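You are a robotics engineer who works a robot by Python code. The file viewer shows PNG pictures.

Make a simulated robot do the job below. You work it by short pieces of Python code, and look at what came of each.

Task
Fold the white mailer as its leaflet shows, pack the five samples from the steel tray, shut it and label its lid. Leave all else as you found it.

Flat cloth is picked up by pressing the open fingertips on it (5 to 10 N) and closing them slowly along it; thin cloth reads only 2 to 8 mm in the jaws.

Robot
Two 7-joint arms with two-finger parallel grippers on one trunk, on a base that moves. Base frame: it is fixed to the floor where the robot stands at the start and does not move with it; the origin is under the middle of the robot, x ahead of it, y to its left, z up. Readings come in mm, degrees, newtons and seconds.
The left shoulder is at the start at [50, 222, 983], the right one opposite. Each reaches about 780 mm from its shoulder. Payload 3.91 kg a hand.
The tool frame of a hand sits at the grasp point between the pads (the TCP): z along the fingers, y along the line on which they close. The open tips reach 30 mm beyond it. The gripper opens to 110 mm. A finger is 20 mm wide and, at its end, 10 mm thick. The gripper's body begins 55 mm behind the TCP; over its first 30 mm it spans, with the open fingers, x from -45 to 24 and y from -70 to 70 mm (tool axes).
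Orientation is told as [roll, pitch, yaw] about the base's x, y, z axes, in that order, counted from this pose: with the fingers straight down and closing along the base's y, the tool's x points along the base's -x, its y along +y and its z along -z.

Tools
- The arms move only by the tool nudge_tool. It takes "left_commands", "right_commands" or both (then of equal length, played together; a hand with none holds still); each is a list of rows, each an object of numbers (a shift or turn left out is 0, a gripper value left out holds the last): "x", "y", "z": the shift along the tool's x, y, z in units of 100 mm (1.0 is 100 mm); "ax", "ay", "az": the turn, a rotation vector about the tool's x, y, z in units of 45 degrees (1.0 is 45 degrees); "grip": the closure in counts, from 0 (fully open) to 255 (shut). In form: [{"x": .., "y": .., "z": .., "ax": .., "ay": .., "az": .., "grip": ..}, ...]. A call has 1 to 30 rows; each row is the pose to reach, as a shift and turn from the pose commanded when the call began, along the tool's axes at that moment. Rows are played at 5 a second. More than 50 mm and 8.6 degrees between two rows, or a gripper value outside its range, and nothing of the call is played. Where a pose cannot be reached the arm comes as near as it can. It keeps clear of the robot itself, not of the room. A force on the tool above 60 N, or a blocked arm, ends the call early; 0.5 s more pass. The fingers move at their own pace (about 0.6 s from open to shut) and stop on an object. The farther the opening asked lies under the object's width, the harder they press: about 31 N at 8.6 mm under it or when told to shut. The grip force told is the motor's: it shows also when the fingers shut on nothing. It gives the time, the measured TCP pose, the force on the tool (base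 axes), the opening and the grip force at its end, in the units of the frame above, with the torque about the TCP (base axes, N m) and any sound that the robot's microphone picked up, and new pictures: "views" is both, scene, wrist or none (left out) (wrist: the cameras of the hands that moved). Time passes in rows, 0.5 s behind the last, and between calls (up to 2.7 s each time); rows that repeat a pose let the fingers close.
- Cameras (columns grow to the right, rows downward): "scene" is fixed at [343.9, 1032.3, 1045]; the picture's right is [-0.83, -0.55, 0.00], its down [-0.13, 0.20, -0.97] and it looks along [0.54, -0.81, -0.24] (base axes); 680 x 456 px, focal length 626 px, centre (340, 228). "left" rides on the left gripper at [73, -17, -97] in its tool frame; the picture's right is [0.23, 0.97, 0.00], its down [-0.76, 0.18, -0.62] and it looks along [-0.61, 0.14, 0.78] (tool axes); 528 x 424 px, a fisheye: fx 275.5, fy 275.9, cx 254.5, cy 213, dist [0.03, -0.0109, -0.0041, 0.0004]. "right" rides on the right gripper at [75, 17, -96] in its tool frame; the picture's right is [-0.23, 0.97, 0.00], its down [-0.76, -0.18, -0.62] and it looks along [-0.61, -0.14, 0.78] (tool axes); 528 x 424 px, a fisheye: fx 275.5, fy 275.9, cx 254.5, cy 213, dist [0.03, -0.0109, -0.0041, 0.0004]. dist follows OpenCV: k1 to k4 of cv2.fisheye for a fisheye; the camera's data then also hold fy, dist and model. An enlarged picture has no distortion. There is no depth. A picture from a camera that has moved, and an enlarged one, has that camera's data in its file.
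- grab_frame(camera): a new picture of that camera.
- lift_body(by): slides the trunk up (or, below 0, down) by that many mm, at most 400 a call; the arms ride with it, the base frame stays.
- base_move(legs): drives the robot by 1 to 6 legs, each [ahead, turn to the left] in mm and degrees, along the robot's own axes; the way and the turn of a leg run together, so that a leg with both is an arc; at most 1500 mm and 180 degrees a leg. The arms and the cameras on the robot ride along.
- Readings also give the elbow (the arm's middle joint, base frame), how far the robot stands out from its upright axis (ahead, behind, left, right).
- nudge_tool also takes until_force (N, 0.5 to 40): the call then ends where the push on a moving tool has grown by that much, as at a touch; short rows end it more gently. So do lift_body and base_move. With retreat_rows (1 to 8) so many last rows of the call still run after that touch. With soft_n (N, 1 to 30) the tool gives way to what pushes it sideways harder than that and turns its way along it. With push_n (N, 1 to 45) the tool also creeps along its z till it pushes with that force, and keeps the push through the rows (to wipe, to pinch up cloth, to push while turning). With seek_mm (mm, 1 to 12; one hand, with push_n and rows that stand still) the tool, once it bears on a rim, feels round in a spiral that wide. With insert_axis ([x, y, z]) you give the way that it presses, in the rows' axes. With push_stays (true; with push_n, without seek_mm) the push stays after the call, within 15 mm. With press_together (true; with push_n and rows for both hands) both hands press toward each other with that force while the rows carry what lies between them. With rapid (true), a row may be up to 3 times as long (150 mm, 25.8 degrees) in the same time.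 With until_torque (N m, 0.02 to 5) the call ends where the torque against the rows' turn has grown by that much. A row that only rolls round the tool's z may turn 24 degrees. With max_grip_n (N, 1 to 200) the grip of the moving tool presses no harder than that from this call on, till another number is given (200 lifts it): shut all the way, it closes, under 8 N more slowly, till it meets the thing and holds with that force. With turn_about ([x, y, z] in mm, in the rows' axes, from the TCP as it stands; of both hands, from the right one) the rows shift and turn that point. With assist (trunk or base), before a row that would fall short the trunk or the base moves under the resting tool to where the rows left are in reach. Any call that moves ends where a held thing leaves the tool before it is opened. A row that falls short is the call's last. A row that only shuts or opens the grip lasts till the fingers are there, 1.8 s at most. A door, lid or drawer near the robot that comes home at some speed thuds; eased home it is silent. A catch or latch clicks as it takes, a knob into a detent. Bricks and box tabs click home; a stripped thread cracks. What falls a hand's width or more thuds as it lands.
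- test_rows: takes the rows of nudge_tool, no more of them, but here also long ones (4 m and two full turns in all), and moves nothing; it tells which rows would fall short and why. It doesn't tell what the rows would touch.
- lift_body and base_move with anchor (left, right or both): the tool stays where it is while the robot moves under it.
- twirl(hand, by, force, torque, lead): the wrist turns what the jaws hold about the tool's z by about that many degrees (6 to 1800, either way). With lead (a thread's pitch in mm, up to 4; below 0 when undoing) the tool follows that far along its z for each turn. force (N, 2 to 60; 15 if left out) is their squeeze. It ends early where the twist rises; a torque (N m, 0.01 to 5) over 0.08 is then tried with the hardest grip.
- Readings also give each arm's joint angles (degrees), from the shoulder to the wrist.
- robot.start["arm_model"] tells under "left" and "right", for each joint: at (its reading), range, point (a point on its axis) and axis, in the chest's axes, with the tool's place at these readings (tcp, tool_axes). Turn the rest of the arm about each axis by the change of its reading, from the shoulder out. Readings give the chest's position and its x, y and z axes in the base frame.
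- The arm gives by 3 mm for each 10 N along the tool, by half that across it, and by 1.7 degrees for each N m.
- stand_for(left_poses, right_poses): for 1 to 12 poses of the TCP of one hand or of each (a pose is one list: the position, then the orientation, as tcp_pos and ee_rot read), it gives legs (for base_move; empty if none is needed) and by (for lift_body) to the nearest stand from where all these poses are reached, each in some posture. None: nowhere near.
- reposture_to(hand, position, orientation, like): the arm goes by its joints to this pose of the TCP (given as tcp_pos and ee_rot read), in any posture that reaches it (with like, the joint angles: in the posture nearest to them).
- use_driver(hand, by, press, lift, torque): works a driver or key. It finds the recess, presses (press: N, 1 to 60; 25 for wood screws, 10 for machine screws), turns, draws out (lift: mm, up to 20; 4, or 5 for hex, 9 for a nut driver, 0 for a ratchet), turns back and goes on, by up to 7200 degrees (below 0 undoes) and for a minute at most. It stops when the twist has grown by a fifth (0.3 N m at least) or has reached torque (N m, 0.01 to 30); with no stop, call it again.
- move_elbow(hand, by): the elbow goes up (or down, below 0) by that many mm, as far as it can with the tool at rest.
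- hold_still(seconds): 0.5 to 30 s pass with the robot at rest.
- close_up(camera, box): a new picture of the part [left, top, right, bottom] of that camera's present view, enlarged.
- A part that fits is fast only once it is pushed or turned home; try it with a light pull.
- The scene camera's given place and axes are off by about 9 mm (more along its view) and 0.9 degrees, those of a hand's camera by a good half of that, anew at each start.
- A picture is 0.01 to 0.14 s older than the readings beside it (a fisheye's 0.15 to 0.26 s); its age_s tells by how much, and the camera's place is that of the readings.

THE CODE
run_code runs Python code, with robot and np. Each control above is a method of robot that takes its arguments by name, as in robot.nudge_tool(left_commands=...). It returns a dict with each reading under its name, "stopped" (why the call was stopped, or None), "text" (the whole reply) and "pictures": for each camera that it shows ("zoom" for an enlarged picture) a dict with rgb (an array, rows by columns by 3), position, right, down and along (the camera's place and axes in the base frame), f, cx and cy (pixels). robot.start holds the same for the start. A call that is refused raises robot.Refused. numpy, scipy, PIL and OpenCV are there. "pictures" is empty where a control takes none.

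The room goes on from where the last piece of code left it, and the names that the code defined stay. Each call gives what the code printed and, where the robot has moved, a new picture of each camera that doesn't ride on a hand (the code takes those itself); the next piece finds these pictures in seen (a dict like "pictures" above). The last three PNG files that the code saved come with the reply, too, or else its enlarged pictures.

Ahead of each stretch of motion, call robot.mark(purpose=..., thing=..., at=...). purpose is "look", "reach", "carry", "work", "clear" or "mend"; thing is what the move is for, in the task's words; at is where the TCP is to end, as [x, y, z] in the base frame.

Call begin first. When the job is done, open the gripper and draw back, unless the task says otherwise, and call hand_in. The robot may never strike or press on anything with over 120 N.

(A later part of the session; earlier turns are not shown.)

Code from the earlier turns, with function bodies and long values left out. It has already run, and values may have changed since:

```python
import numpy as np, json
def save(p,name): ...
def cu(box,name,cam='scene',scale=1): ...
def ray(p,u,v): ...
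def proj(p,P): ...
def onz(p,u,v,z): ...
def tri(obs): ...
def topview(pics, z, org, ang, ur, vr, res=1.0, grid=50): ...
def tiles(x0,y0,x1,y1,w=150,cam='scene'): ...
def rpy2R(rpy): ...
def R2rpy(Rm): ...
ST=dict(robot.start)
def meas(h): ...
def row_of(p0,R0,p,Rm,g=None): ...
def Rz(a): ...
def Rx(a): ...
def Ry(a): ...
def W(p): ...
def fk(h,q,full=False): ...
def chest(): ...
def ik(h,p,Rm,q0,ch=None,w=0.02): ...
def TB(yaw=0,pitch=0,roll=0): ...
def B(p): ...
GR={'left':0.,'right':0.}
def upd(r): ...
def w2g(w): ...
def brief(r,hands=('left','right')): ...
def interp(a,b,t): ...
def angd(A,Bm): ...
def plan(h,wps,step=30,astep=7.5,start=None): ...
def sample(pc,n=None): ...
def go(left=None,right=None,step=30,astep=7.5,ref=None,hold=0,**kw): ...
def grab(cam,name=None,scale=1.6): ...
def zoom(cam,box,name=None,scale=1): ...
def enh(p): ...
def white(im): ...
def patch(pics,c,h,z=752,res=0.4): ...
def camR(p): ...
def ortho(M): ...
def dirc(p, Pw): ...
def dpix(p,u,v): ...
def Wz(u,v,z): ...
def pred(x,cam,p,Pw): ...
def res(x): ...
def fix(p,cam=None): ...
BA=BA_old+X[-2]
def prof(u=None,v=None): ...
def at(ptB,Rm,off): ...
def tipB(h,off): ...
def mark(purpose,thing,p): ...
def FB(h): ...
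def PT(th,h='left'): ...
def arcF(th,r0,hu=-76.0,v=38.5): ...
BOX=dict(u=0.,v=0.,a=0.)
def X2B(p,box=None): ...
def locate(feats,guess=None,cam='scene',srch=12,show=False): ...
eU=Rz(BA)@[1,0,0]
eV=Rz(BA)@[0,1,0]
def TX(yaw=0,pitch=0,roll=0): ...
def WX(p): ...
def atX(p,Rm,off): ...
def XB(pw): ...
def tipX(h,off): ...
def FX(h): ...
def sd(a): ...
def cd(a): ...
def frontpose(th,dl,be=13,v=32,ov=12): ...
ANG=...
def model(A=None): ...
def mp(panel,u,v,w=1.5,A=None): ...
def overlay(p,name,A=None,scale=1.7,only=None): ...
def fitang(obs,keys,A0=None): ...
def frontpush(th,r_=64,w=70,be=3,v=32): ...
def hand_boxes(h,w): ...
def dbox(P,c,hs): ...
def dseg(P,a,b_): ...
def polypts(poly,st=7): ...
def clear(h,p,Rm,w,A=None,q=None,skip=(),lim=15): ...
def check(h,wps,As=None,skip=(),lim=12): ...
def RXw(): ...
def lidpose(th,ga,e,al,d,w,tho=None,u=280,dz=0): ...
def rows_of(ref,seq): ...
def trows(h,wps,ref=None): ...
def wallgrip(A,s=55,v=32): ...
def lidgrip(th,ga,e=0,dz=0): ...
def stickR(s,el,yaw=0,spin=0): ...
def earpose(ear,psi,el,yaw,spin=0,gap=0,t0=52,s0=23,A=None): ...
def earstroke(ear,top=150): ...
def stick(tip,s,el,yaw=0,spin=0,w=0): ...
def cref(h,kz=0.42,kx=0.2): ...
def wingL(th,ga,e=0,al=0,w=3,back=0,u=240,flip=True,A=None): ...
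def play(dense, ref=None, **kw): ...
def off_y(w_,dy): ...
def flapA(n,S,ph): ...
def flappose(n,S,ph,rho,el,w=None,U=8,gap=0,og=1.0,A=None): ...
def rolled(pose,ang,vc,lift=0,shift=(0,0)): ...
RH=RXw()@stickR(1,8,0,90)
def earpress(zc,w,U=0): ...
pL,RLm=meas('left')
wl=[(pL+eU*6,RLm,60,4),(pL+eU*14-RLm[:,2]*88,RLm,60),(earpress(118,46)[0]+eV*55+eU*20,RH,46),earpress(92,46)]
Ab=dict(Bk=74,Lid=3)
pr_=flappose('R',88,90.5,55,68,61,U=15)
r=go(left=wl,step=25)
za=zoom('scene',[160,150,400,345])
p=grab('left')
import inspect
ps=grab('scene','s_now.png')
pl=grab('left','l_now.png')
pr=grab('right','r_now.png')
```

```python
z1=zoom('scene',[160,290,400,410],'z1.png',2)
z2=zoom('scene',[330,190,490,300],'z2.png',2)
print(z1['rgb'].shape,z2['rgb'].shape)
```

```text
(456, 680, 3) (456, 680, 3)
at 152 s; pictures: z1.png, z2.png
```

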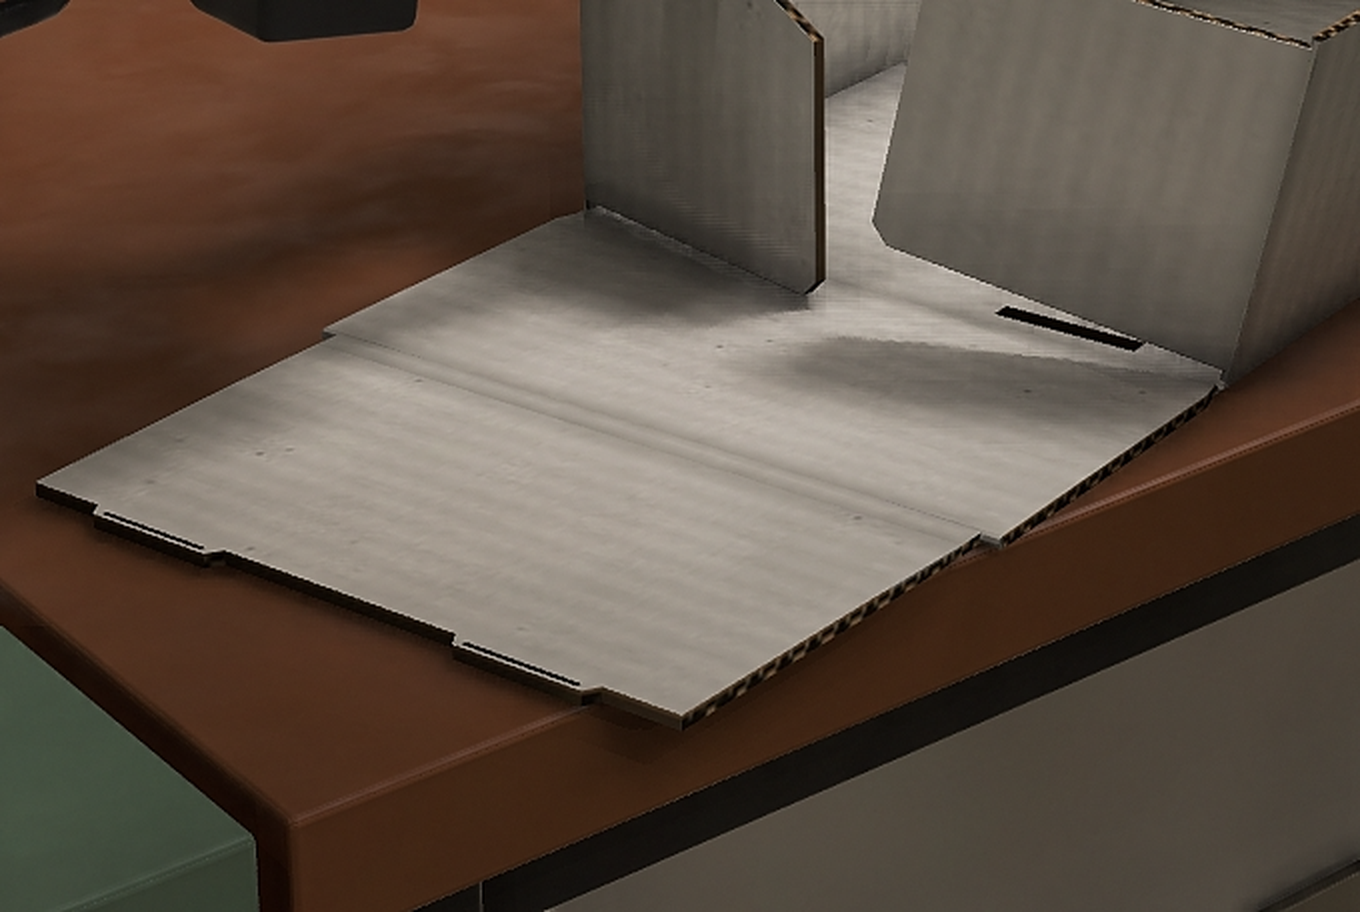

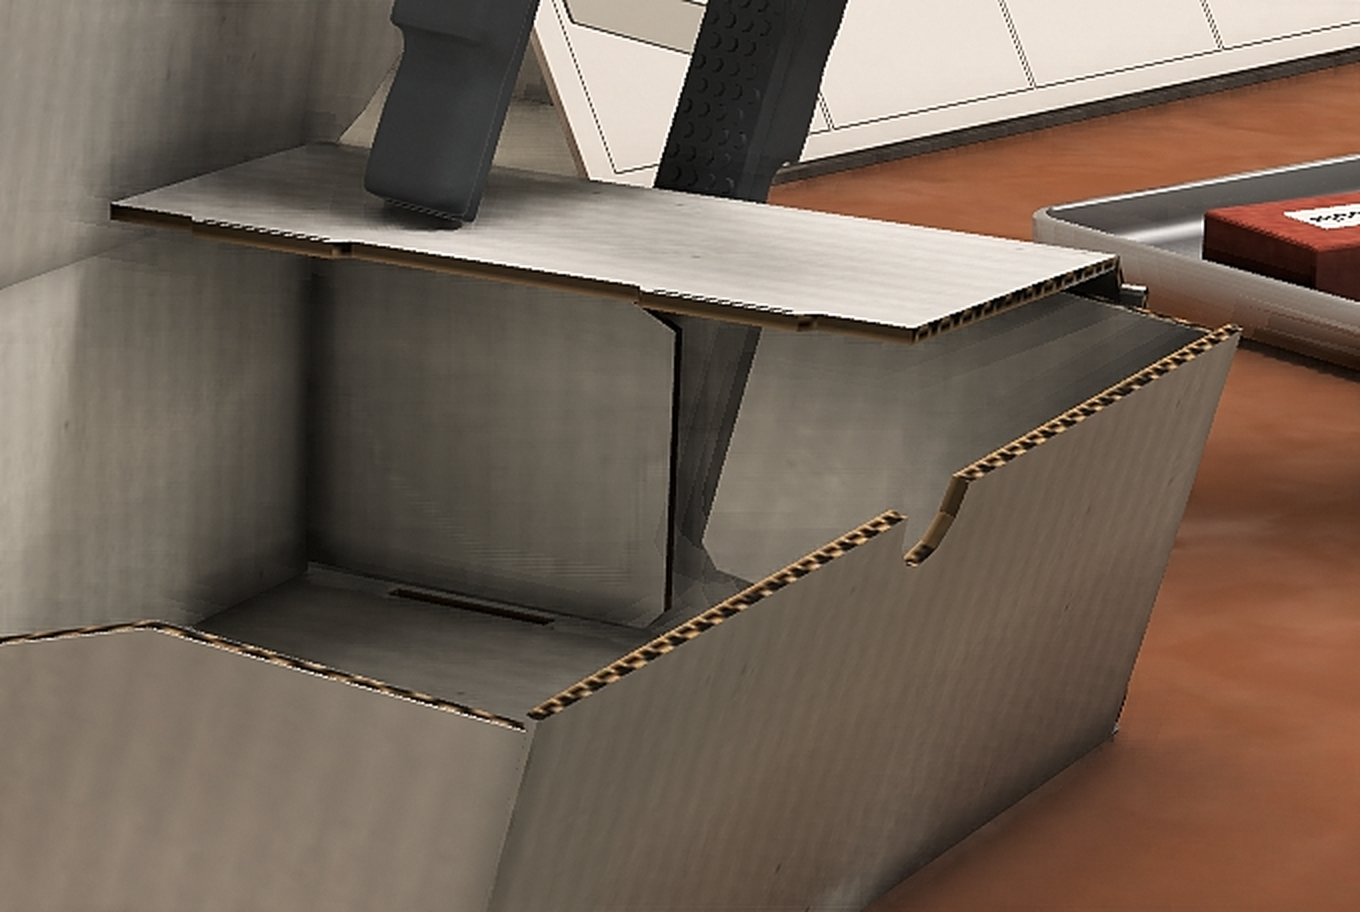

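```python
BOX.update(u=-70,v=25,a=20)
obs=[(z1,(37,484),'IL',76,286.7,3),(z1,(682,716),'IL',-76,286.7,3),(z1,(322,333),'SL',83.3,203.6,3),(z1,(1000,540),'SL',-83.3,203.6,3),
(z1,(1070,329),'base',-43,119.3,3),(z2,(472,606),'base',43,-119.3,3),(z2,(1114,735),'base',-83,-125.6,1.5)]
fitang(obs,['u','v','a'])
obs2=[(z2,(1238,328),'F',-159.5,-123.5),(z2,(535,716),'F',-159.5,123.5)]
fitang(obs2,['F'])
fitang([(z2,(111,205),'IR',76,-286.7,0),(z2,(917,328),'IR',-76,-286.7,0),(z2,(1117,257),'IR',-79,-210.1,0),(z2,(1146,288),'SR',-83.3,-203.6,0)],['SR','r1R','r2R'])
ANG['Bk']=90
fitang([(z1,(818,40),'eBL',142,200),(z1,(820,283),'eBL',89.5,200)],['eBL','Bk'])
fitang([(z1,(874,222),'eFL',-89,200,0),(z2,(152,624),'eFL',-154.5,175)],['eFL'])
fitang([(z2,(678,327),'eBR',142,-200),(z2,(668,608),'eBR',89.5,-200)],['eBR'])
fitang([(z2,(703,545),'eFR',-89,-200,3)],['eFR'])
overlay(ps,'ov.png',scale=2); overlay(pl,'ovl.png'); overlay(pr,'ovr.png')
for h in ('left','right'): print(h,XB(meas(h)[0]),R2rpy(RXw().T@meas(h)[1]),ST[h+'_gripper_width'])
```

```text
{'u': -63.6, 'v': 16.7, 'a': 16.1} res [-4.5  3.2 -0.6  4.3  1.1 -5.3  3.7 -4.5 -2.9 -0.8 -3.   1.4  5.7 -5.9]
{'F': 75.7} res [ 0.8 -1.1 -2.8  5.1]
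{'SR': 89.0, 'r1R': 35.7, 'r2R': 53.0} res [-2.2 -0.2 -3.7 -0.1  1.7 -2.2  6.   3.3]
{'eBL': 78.3, 'Bk': 90.5} res [ 0.5  1.1 -0.7 -1.6]
{'eFL': 75.4} res [-3.   0.9  1.7 -2.4]
{'eBR': 88.6} res [1.4 2.9 0.2 0.3]
{'eFR': 99.4} res [-2.6 -2.4]
left [ 65.5 120.  102.3] [-1.6 82.1 72.8] 46.5
right [  14.6 -112.5  105.7] [ 21.8  -0.1 -15.8] 61.7
at 152 s; pictures: ov.png, ovl.png, ovr.png
```

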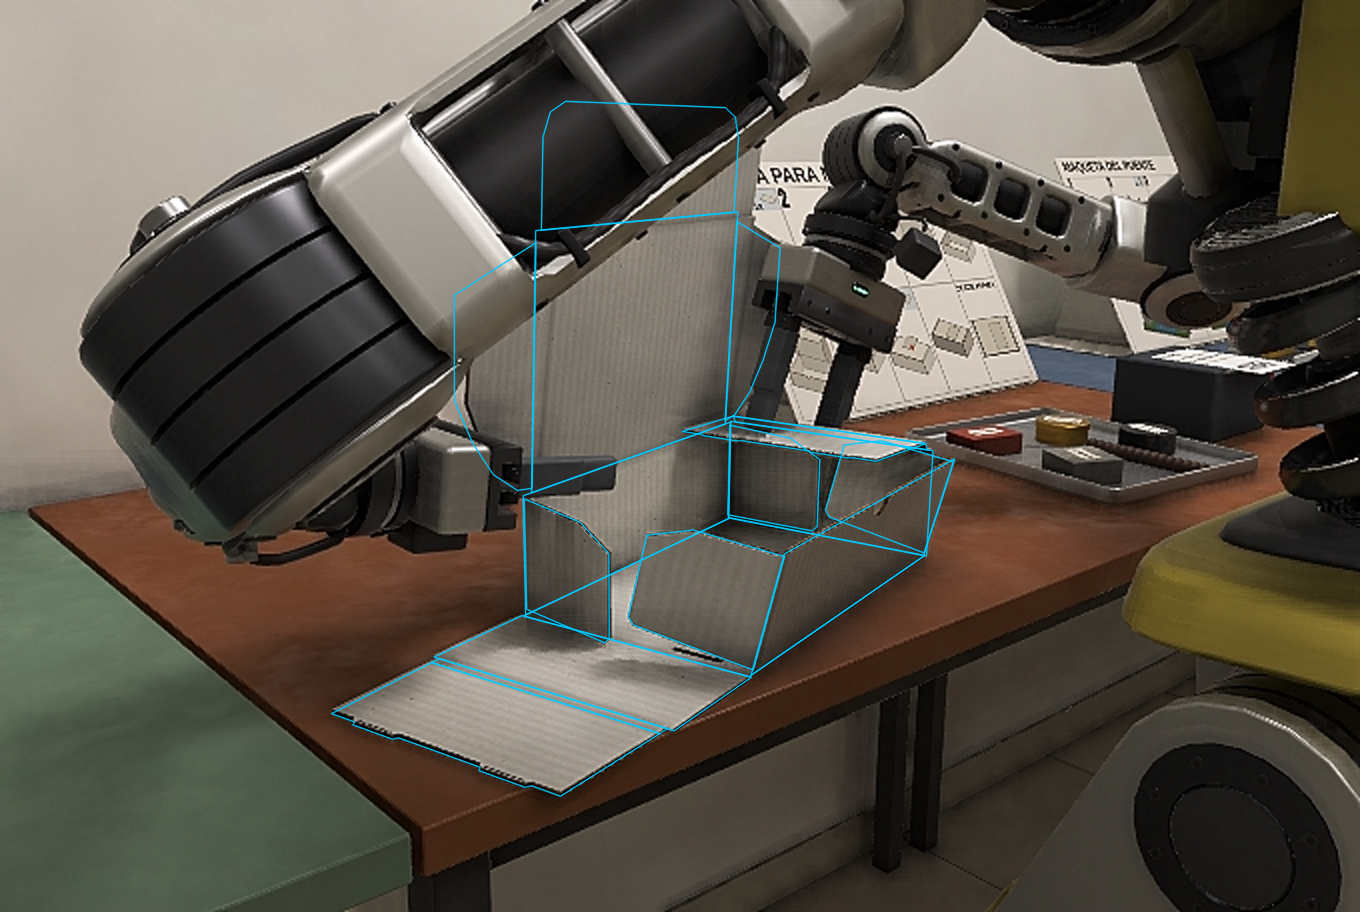

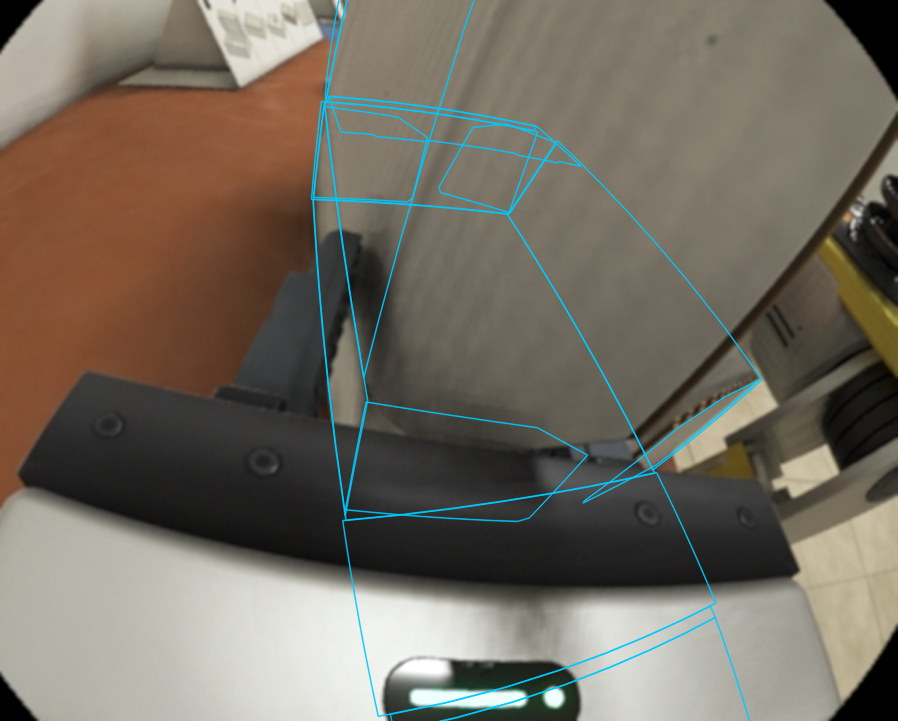

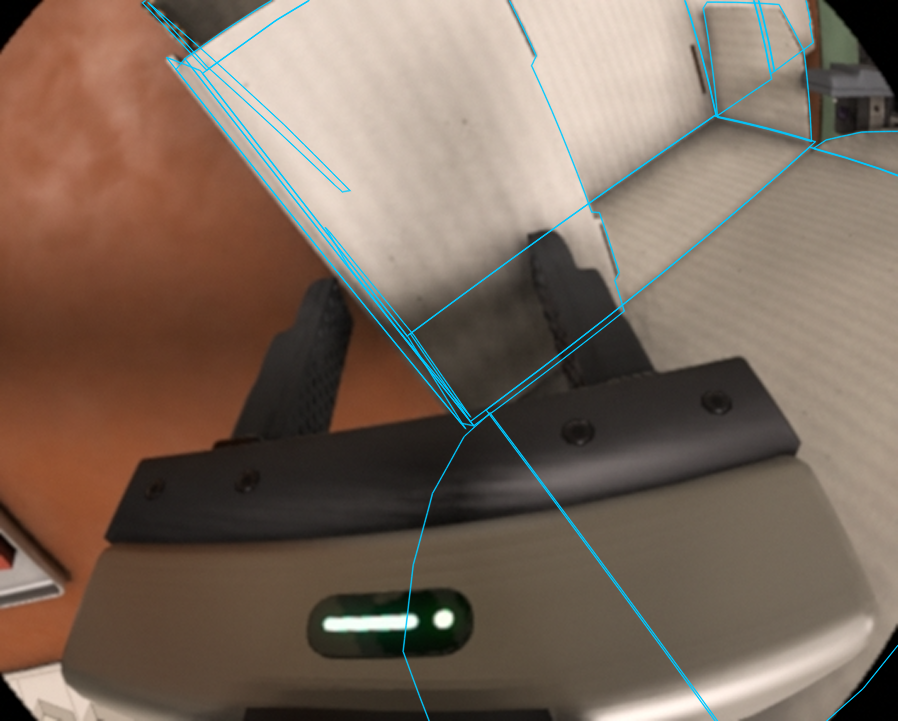

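```python
RHx=Rz(BA-0.099).T@RH; print(R2rpy(RHx))
def earhook(zb,w,Ur=83.3,V=132):
    Rm=RXw()@RHx
    return (atX([Ur-w/2,V+7,zb],Rm,[-11,0,-7]),Rm,w)
ANG.update(Lid=4,WL=5)
Lw=[earhook(91,110,84.5),earhook(83.5,110,84),earhook(77.5,101),earhook(70.7,89.5)]
As=[dict(F=75.7),dict(F=75.7),dict(F=81),dict(F=87)]
check('left',Lw,As)
print(trows('left',Lw))
Rw=[flappose('R',89,ph,rho,el,U=U) for ph,rho,el,U in ((89,52,68,20),(100,54,72,16),(115,55,76,12),(130,55,80,10),(145,55,84,8),(160,55,88,8),(170,55,90,8))]
print([round(w[2],1) for w in Rw])
check('right',Rw,[dict(flapA('R',89,ph),F=87) for ph in (89,100,115,130,145,160,170)])
print(trows('right',Rw))
print(XB(meas('right')[0]),ST['right_joint angles'],GR)
```

```text
[-0. 82. 90.]
0 [ 29. 131. 101.] [-18.  66. -20. 109. 156. -47.  62.] err 0 {'f-:Bk': 6, 'f-:Lid': 2, 'f-:WL': 2, 'body:WL': 5, 'cam:WL': 12, 'f+:eFL': 7, 'f-:eBL': 11}
1 [ 29. 131.  93.] [-18.  65. -21. 108. 155. -47.  61.] err 0 {'f-:Bk': 1, 'f-:Lid': 1, 'f-:WL': 1, 'body:WL': 9, 'cam:WL': 12, 'f+:eFL': 0, 'f-:eBL': 4}
2 [ 33. 131.  87.] [-16.  64. -22. 106. 154. -48.  62.] err 0 {'f-:Bk': 0, 'f-:Lid': 0, 'f-:WL': 1, 'body:WL': 12, 'cam:WL': 12, 'f+:eFL': -1, 'f-:eBL': 0}
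3 [ 39. 131.  81.] [-14.  63. -23. 104. 153. -49.  62.] err 0 {'f-:Bk': 0, 'f-:Lid': 0, 'f-:WL': 1, 'cam:WL': 12, 'f+:eFL': 0, 'f-:eBL': 0}
every row is in reach
[58.2, 59.1, 56.3, 49.5, 40.2, 28.5, 19.8]
0 [  20. -113.  104.] [  45.   27.  -57.  108. -112.   91. -131.] err 0 {'body:Lid': 6, 'body:WR': 5, 'wrist:WR': 10, 'f-:eBR': 4, 'f-:SR': 1, 'f-:rR': 6, 'f+:IR': 0, 'f-:IR': 12}
1 [  16. -110.   97.] [  46.   26.  -59.  108. -115.   93. -128.] err 0 {'body:Lid': 10, 'wrist:Lid': 22, 'body:WR': 10, 'wrist:WR': 11, 'f-:eBR': 4, 'f-:SR': 1, 'f-:rR': 7, 'f+:IR': 0}
2 [  12. -109.   86.] [  46.   25.  -62.  108. -118.   95. -126.] err 0 {'wrist:Lid': 20, 'wrist:WR': 14, 'f-:eBR': 3, 'f-:SR': 1, 'f-:rR': 8, 'f+:IR': 0}
3 [  10. -110.   76.] [  46.   23.  -65.  108. -121.   96. -125.] err 0 {'wrist:Lid': 19, 'wrist:Tk': 21, 'wrist:WR': 16, 'f-:eBR': 3, 'f-:SR': 1, 'f-:rR': 7, 'f+:IR': 0}
4 [   8. -112.   68.] [  47.   22.  -67.  107. -124.   98. -123.] err 0 {'wrist:Lid': 19, 'wrist:Tk': 19, 'fore:Tk': 21, 'wrist:WR': 18, 'f-:eBR': 3, 'f-:SR': 1, 'f-:rR': 5, 'f+:IR': 0, 'f-:IR': 11}
5 [   8. -115.   61.] [  48.   21.  -69.  106. -126.  100. -122.] err 0 {'wrist:Lid': 17, 'fore:Lid': 20, 'wrist:Tk': 17, 'fore:Tk': 19, 'wrist:WR': 18, 'f+:eFR': 9, 'f-:eBR': 3, 'f-:SR': 1, 'f-:rR': 2, 'f+:IR': 0, 'f-:IR': 8}
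6 [   8. -119.   57.] [  48.   21.  -70.  106. -127.  101. -122.] err 0 {'wrist:Lid': 17, 'fore:Lid': 19, 'wrist:Tk': 16, 'fore:Tk': 19, 'wrist:WR': 17, 'fore:WR': 21, 'f+:eFR': 3, 'f-:eBR': 3, 'f-:SR': 0, 'f+:rR': 10, 'f-:rR': 0, 'f+:IR': 0, 'f-:IR': 7}
every row is in reach
[  14.6 -112.5  105.7] [41.8, 28.4, -55.9, 113.7, -118.3, 89.7, -113.2] {'left': np.float64(148.36363636363635), 'right': np.float64(113.78648858255086)}
at 152 s; pictures: scene
```

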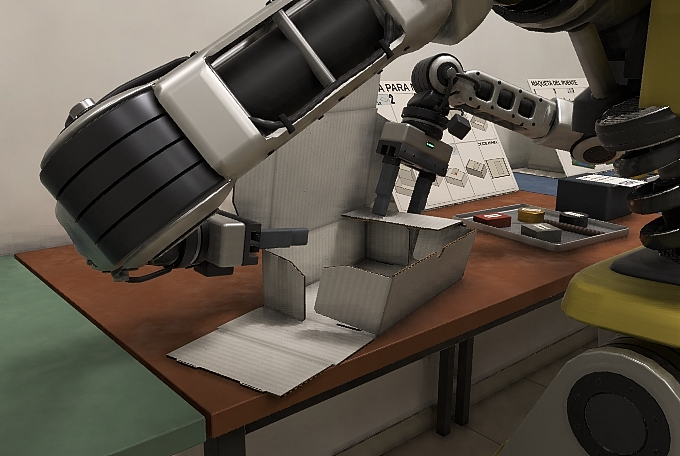

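```python
mark('mend','mailer: square the hands to the turned box',Lw[0][0])
r=go(left=[(Lw[0][0],Lw[0][1],110,7)],right=[Rw[0]],astep=4,ref={'right':cref('right')})
z1=zoom('scene',[160,290,400,410],None,2)
z3=zoom('scene',[230,190,410,330],'z3.png',2)
z2=zoom('scene',[330,190,490,300],'z2.png',2)
overlay(z3,'ov.png',scale=2)
```

```text
t=154.0 stopped=None
 left B=[-72.3 146.9  99.3] rpy=[  3.5  82.1 108.8] F=[-0.8  0.8 -1. ] M=[-0.08  0.01 -0.03] w=110.0 gf=0.1 q=[-20.  62. -15. 109. 149. -49.  68.]
 right B=[-13.3 -86.6 104.5] rpy=[22.8  0.1 15.7] F=[ 0.3 -0.1  2.1] M=[ 0.1   0.04 -0.03] w=61.1 gf=0.3 q=[  45.   28.  -57.  108. -111.   90. -130.]
 # left joints allow a turn about the tool's z of: [270.0, -110.0]
 # right joints allow a turn about the tool's z of: [320.0, -40.0]
 # stops so far: 1
at 154 s; pictures: scene, z3.png, z2.png, ov.png
```

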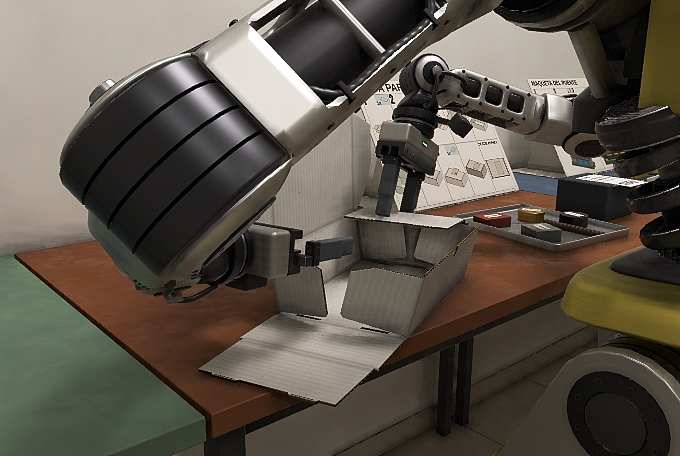

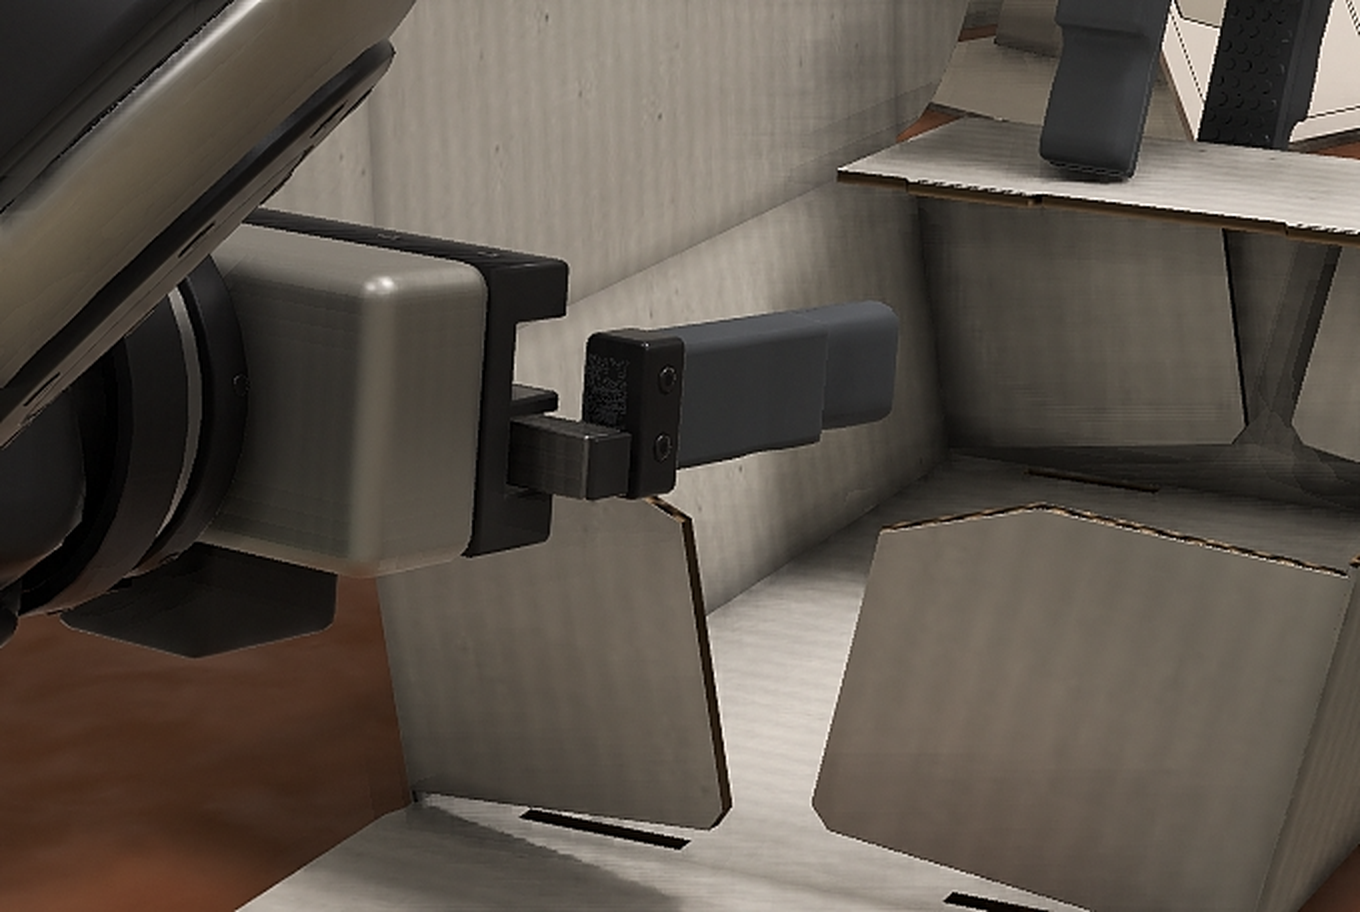

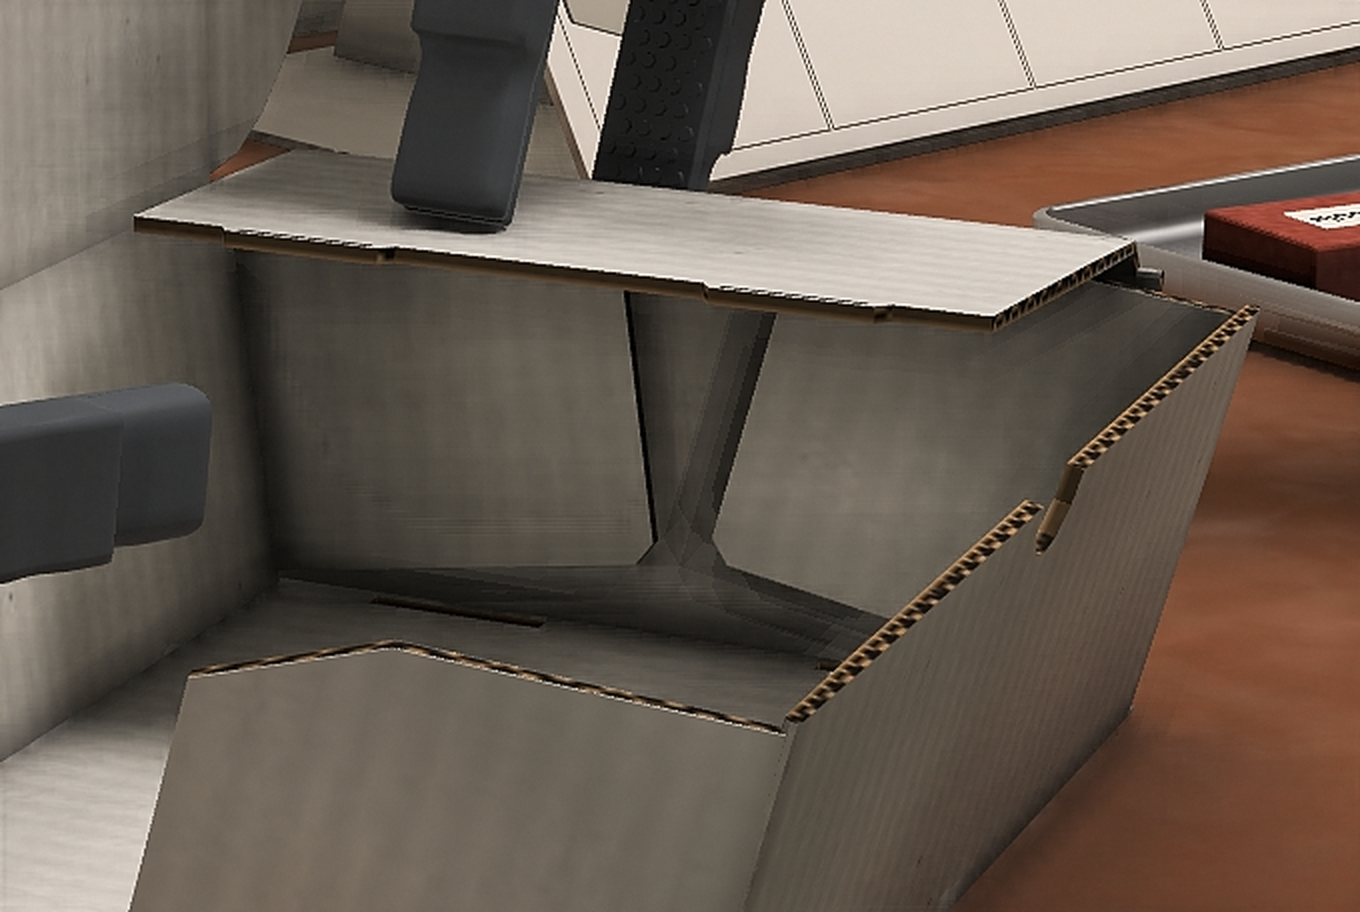

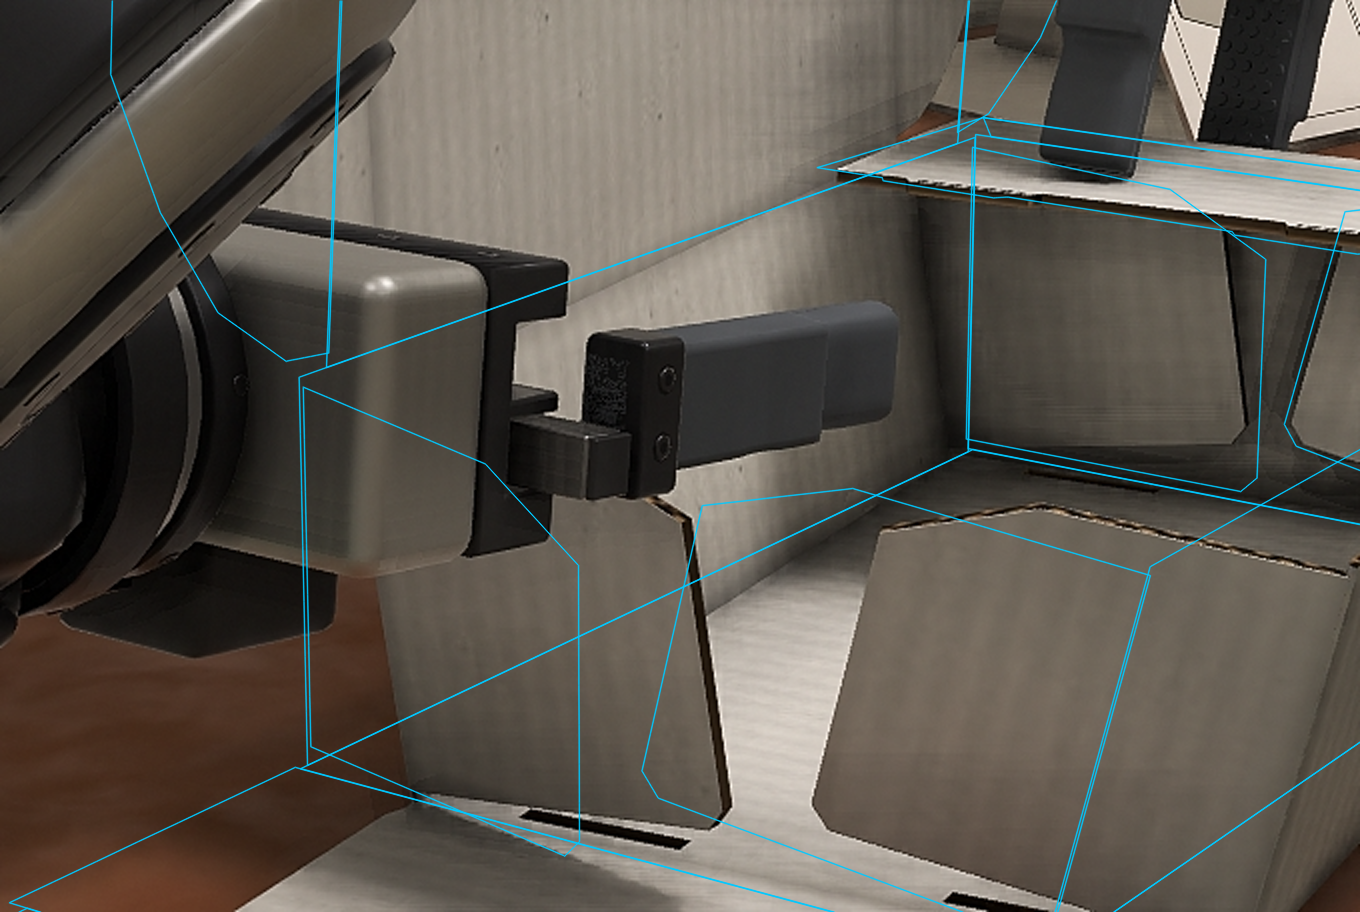

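```python
z1=zoom('scene',[190,290,430,410],'z1.png',2)
BOX.update(u=-85,v=15,a=27)
obs=[(z3,(605,830),'base',43,119.3,3),(z2,(457,612),'base',43,-119.3,3),(z2,(1132,708),'base',-83,-125.6,1.5)]
fitang(obs,['u','v','a'])
overlay(z1,'ov.png',scale=2)
pl=grab('left','l_now.png')
```

```text
{'u': -76.5, 'v': 9.8, 'a': 23.5} res [-0.5  0.6 -1.1 -0.5  1.5 -1. ]
at 154 s; pictures: z1.png, ov.png, l_now.png
```

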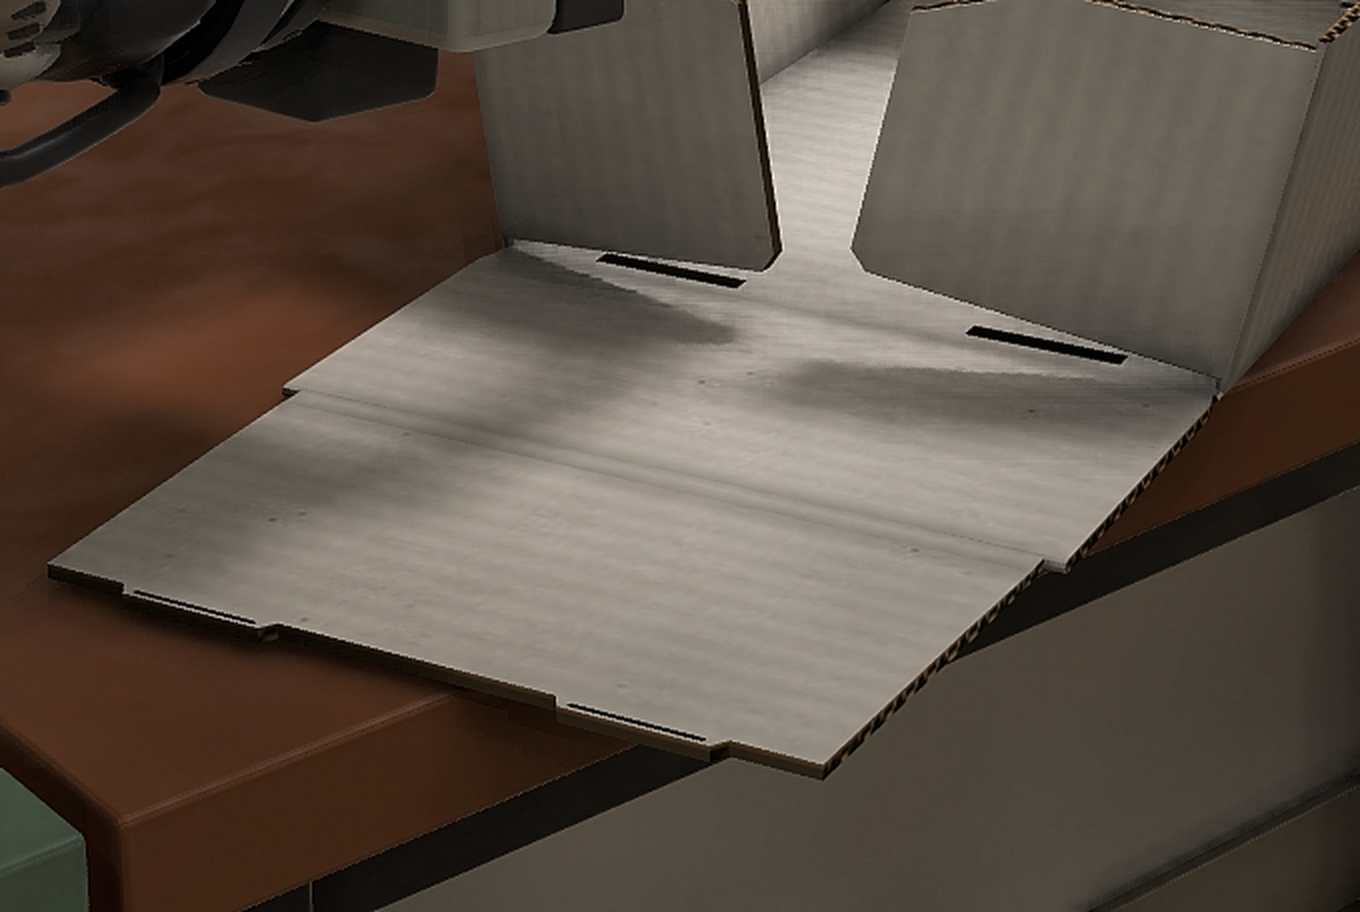

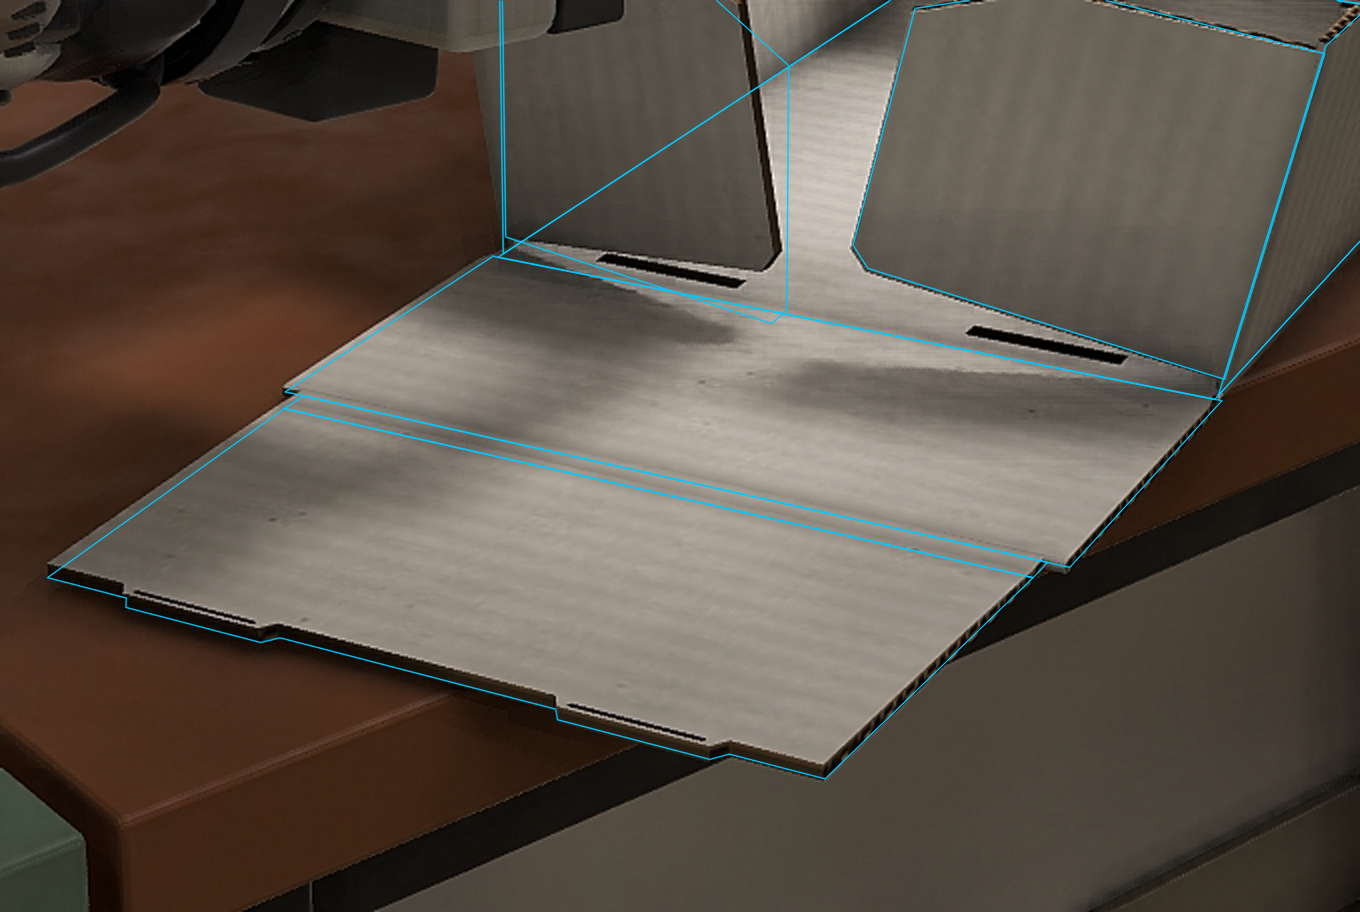

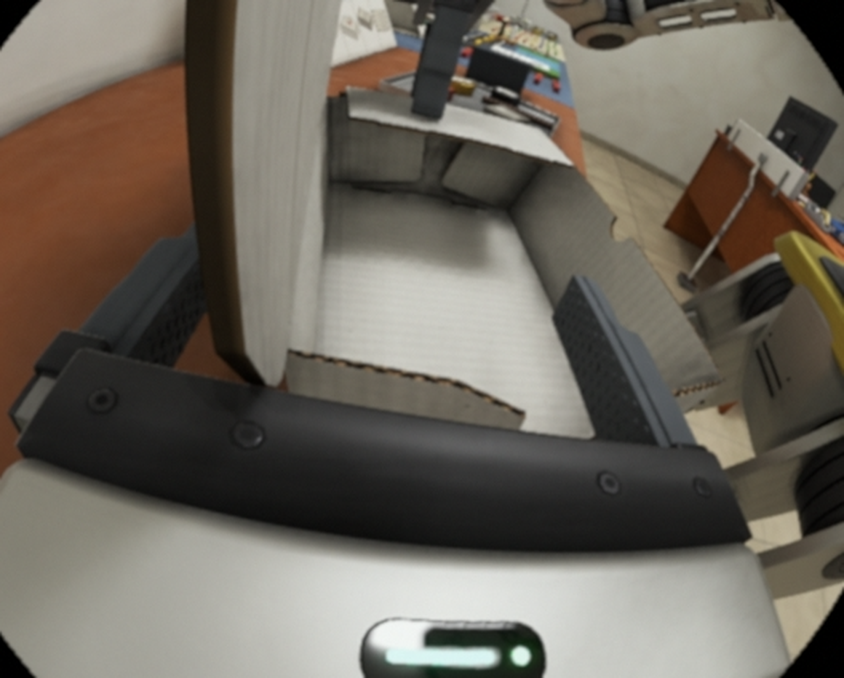

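```python
fitang([(z2,(1254,309),'F',-159.5,-123.5),(z2,(790,720),'F',-159.5,123.5)],['F'])
fitang([(z3,(688,518),'eBL',142,200),(z3,(727,806),'eBL',89.5,200),(z3,(716,828),'eBL',85.5,196)],['eBL','Bk'])
fitang([(z3,(815,804),'eFL',-89,200),(z3,(1040,505),'eFL',-154.5,175),(z3,(883,528),'eFL',-142,200)],['eFL'])
fitang([(z2,(134,217),'IR',76,-286.7,0),(z2,(995,317),'IR',-76,-286.7,0),(z2,(1136,243),'IR',-79,-210.1,0),(z2,(1163,271),'SR',-83.3,-203.6,0)],['SR','r1R','r2R'])
fitang([(z2,(655,541),'eBR',89.5,-200)],['eBR'])
fitang([(z2,(714,537),'eFR',-89,-200,3)],['eFR'])
pl['scale']=1.6
fitang([(pl,(232,100),'WL',225,181,3),(pl,(252,379),'WL',180,151,3)],['Lid'])
overlay(pl,'ovl.png',scale=1.6)
for h in ('left','right'): print(h,XB(meas(h)[0]),R2rpy(RXw().T@meas(h)[1]),ST[h+'_gripper_width'])
```

```text
{'F': 76.3} res [-1.1 -3.9  0.2  4.5]
{'eBL': 78.8, 'Bk': 81.1} res [-0.8  1.8  2.1  0.5 -1.3 -2. ]
{'eFL': 75.9} res [-1.8 -2.   1.3 -0.3 -1.5  1.1]
{'SR': 87.2, 'r1R': 48.3, 'r2R': 41.6} res [-0.9  0.5 -2.1 -0.6 -0.4 -0.9  4.3  0.8]
{'eBR': 89.1} res [-2.1 -2.7]
{'eFR': 96.8} res [-1.8 -1.2]
{'Lid': 0.5} res [-22.2 282.2  23.   14.8]
left [ 58.5 124.   99.3] [ 3.5 82.1 85.3] 110.0
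right [  19.6 -113.7  104.5] [22.8  0.1 -7.8] 61.1
at 154 s; pictures: ovl.png
```

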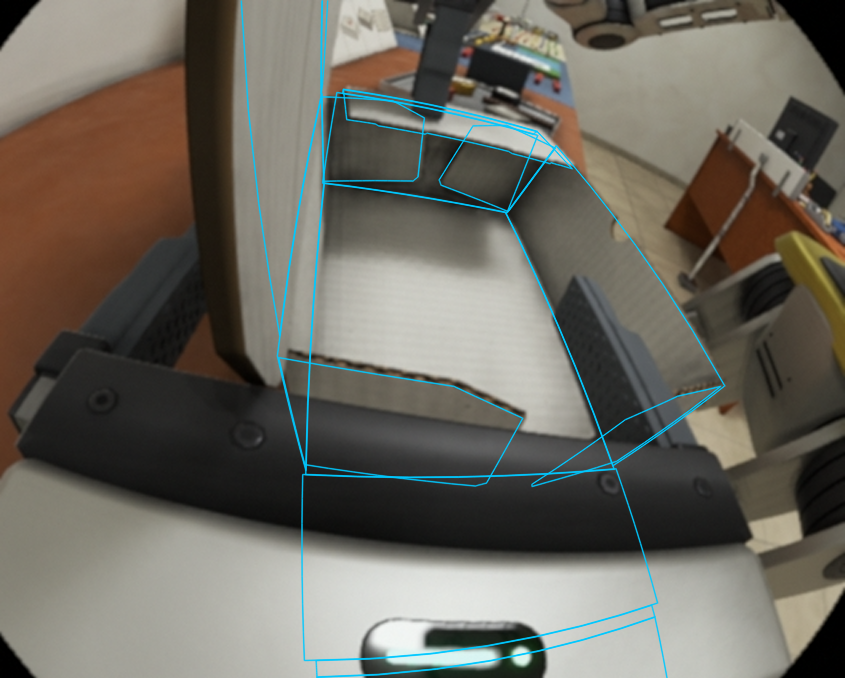

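```python
ANG.update(Lid=2.5,WL=2)
RH=RXw()@RHx
def dense_check(h,wps,step=30,astep=7.5,A=None,lim=10,skip=()):
    d=sample(plan(h,wps,step,astep)); q=np.array(ST[h+'_joint angles'],float)
    for i,(p,Rm,g) in enumerate(d):
        q,e=ik(h,p,Rm,q); w=110*(1-g/255)
        print(i,XB(p).round(),'w%.0f'%w,q.round(),'e%.0f'%e,clear(h,p,Rm,w,A,q,skip,lim))
p0,R0=meas('left')
Lw=[(WX([58,170,98]),R0,110),(WX([50,208,98]),RH,96),(WX([22,212,101]),RH,62),(WX([-1,185,104]),RH,46),(WX([-3,150,104]),RH,46),earpress(91,46,-3)]
dense_check('left',Lw,step=22)
print(trows('left',Lw))
E=[earpress(83.5,46,-3),earpress(77,30,-1.5),earpress(69.5,10,0)]
check('left',E,[dict(),dict(F=82,Bk=83),dict(F=87.5,Bk=87.5)])
```

```text
0 [ 58. 145.  99.] w110 [-25.  63. -11. 108. 152. -52.  65.] e0 {}
1 [ 58. 167.  98.] w110 [-30.  65.  -6. 106. 154. -55.  62.] e0 {}
2 [ 54. 188.  98.] w103 [-41.  64.   2. 107. 156. -55.  60.] e0 {'f-:WL': 7}
3 [ 49. 208.  98.] w95 [-50.  61.  11. 108. 157. -55.  58.] e0 {}
4 [ 28. 211. 100.] w70 [-56.  59.  14. 111. 156. -55.  57.] e0 {}
5 [ 12. 201. 102.] w55 [-58.  57.  14. 115. 155. -52.  56.] e0 {}
6 [ -1. 184. 104.] w46 [-58.  57.  12. 118. 153. -49.  56.] e0 {}
7 [ -2. 163. 104.] w46 [-54.  57.   8. 120. 152. -44.  57.] e0 {'f+:eFL': 8}
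8 [ -3. 142. 103.] w46 [-49.  58.   2. 122. 150. -40.  59.] e0 {'f+:eFL': 7}
9 [ -3. 121. 100.] w46 [-42.  57.  -5. 122. 147. -36.  61.] e0 {'f+:eFL': 7, 'f-:eBL': 9}
every row is in reach
0 [ -3. 121.  92.] [-41.  57.  -6. 121. 148. -37.  60.] err 0 {'f+:eFL': 0, 'f-:eBL': 2}
1 [ -2. 121.  86.] [-40.  56.  -8. 119. 147. -38.  59.] err 0 {'f+:eFL': 0, 'f-:eBL': -1}
2 [ -0. 121.  78.] [-39.  55.  -9. 118. 147. -38.  59.] err 0 {'f+:eFL': 0, 'f-:eBL': -2}
at 154 s; pictures: scene
```

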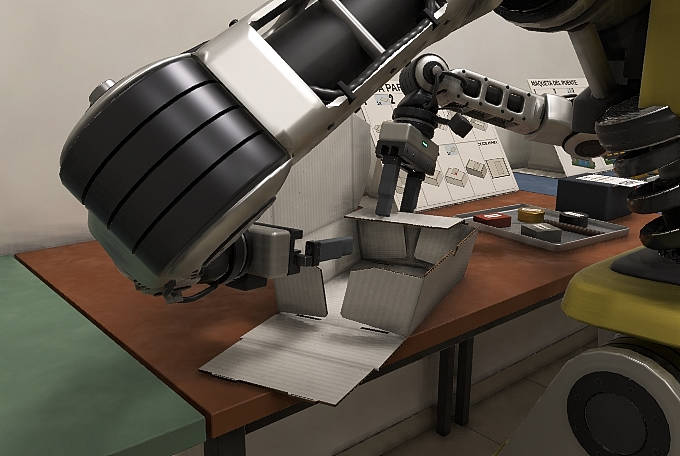

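```python
Lw=[(WX([59,170,97]),R0,110),(WX([56,212,97]),RH,110),(WX([25,214,101]),RH,72),(WX([0,188,105]),RH,46),(WX([-3,150,105]),RH,46),earpress(91,46,-3)]
mark('mend','mailer: get clear of the lid wing and over the left ears',Lw[-1][0])
r=go(left=Lw,step=24)
z3=zoom('scene',[250,200,430,340],'z3.png',2)
overlay(z3,'ov.png',scale=2)
pl=grab('left',None); overlay(pl,'ovl.png')
```

```text
t=156.6 stopped=None
 left B=[-127.   119.1  100.9] rpy=[ -1.8  81.8 111.9] F=[ 0.5 -0.6  0.4] M=[-0.01  0.03 -0.01] w=45.9 gf=0.0 q=[-43.  41.   5. 123. 125. -48.  79.]
 # left joints allow a turn about the tool's z of: [260.0, -120.0]
 # stops so far: 1
at 157 s; pictures: scene, z3.png, ov.png, ovl.png
```

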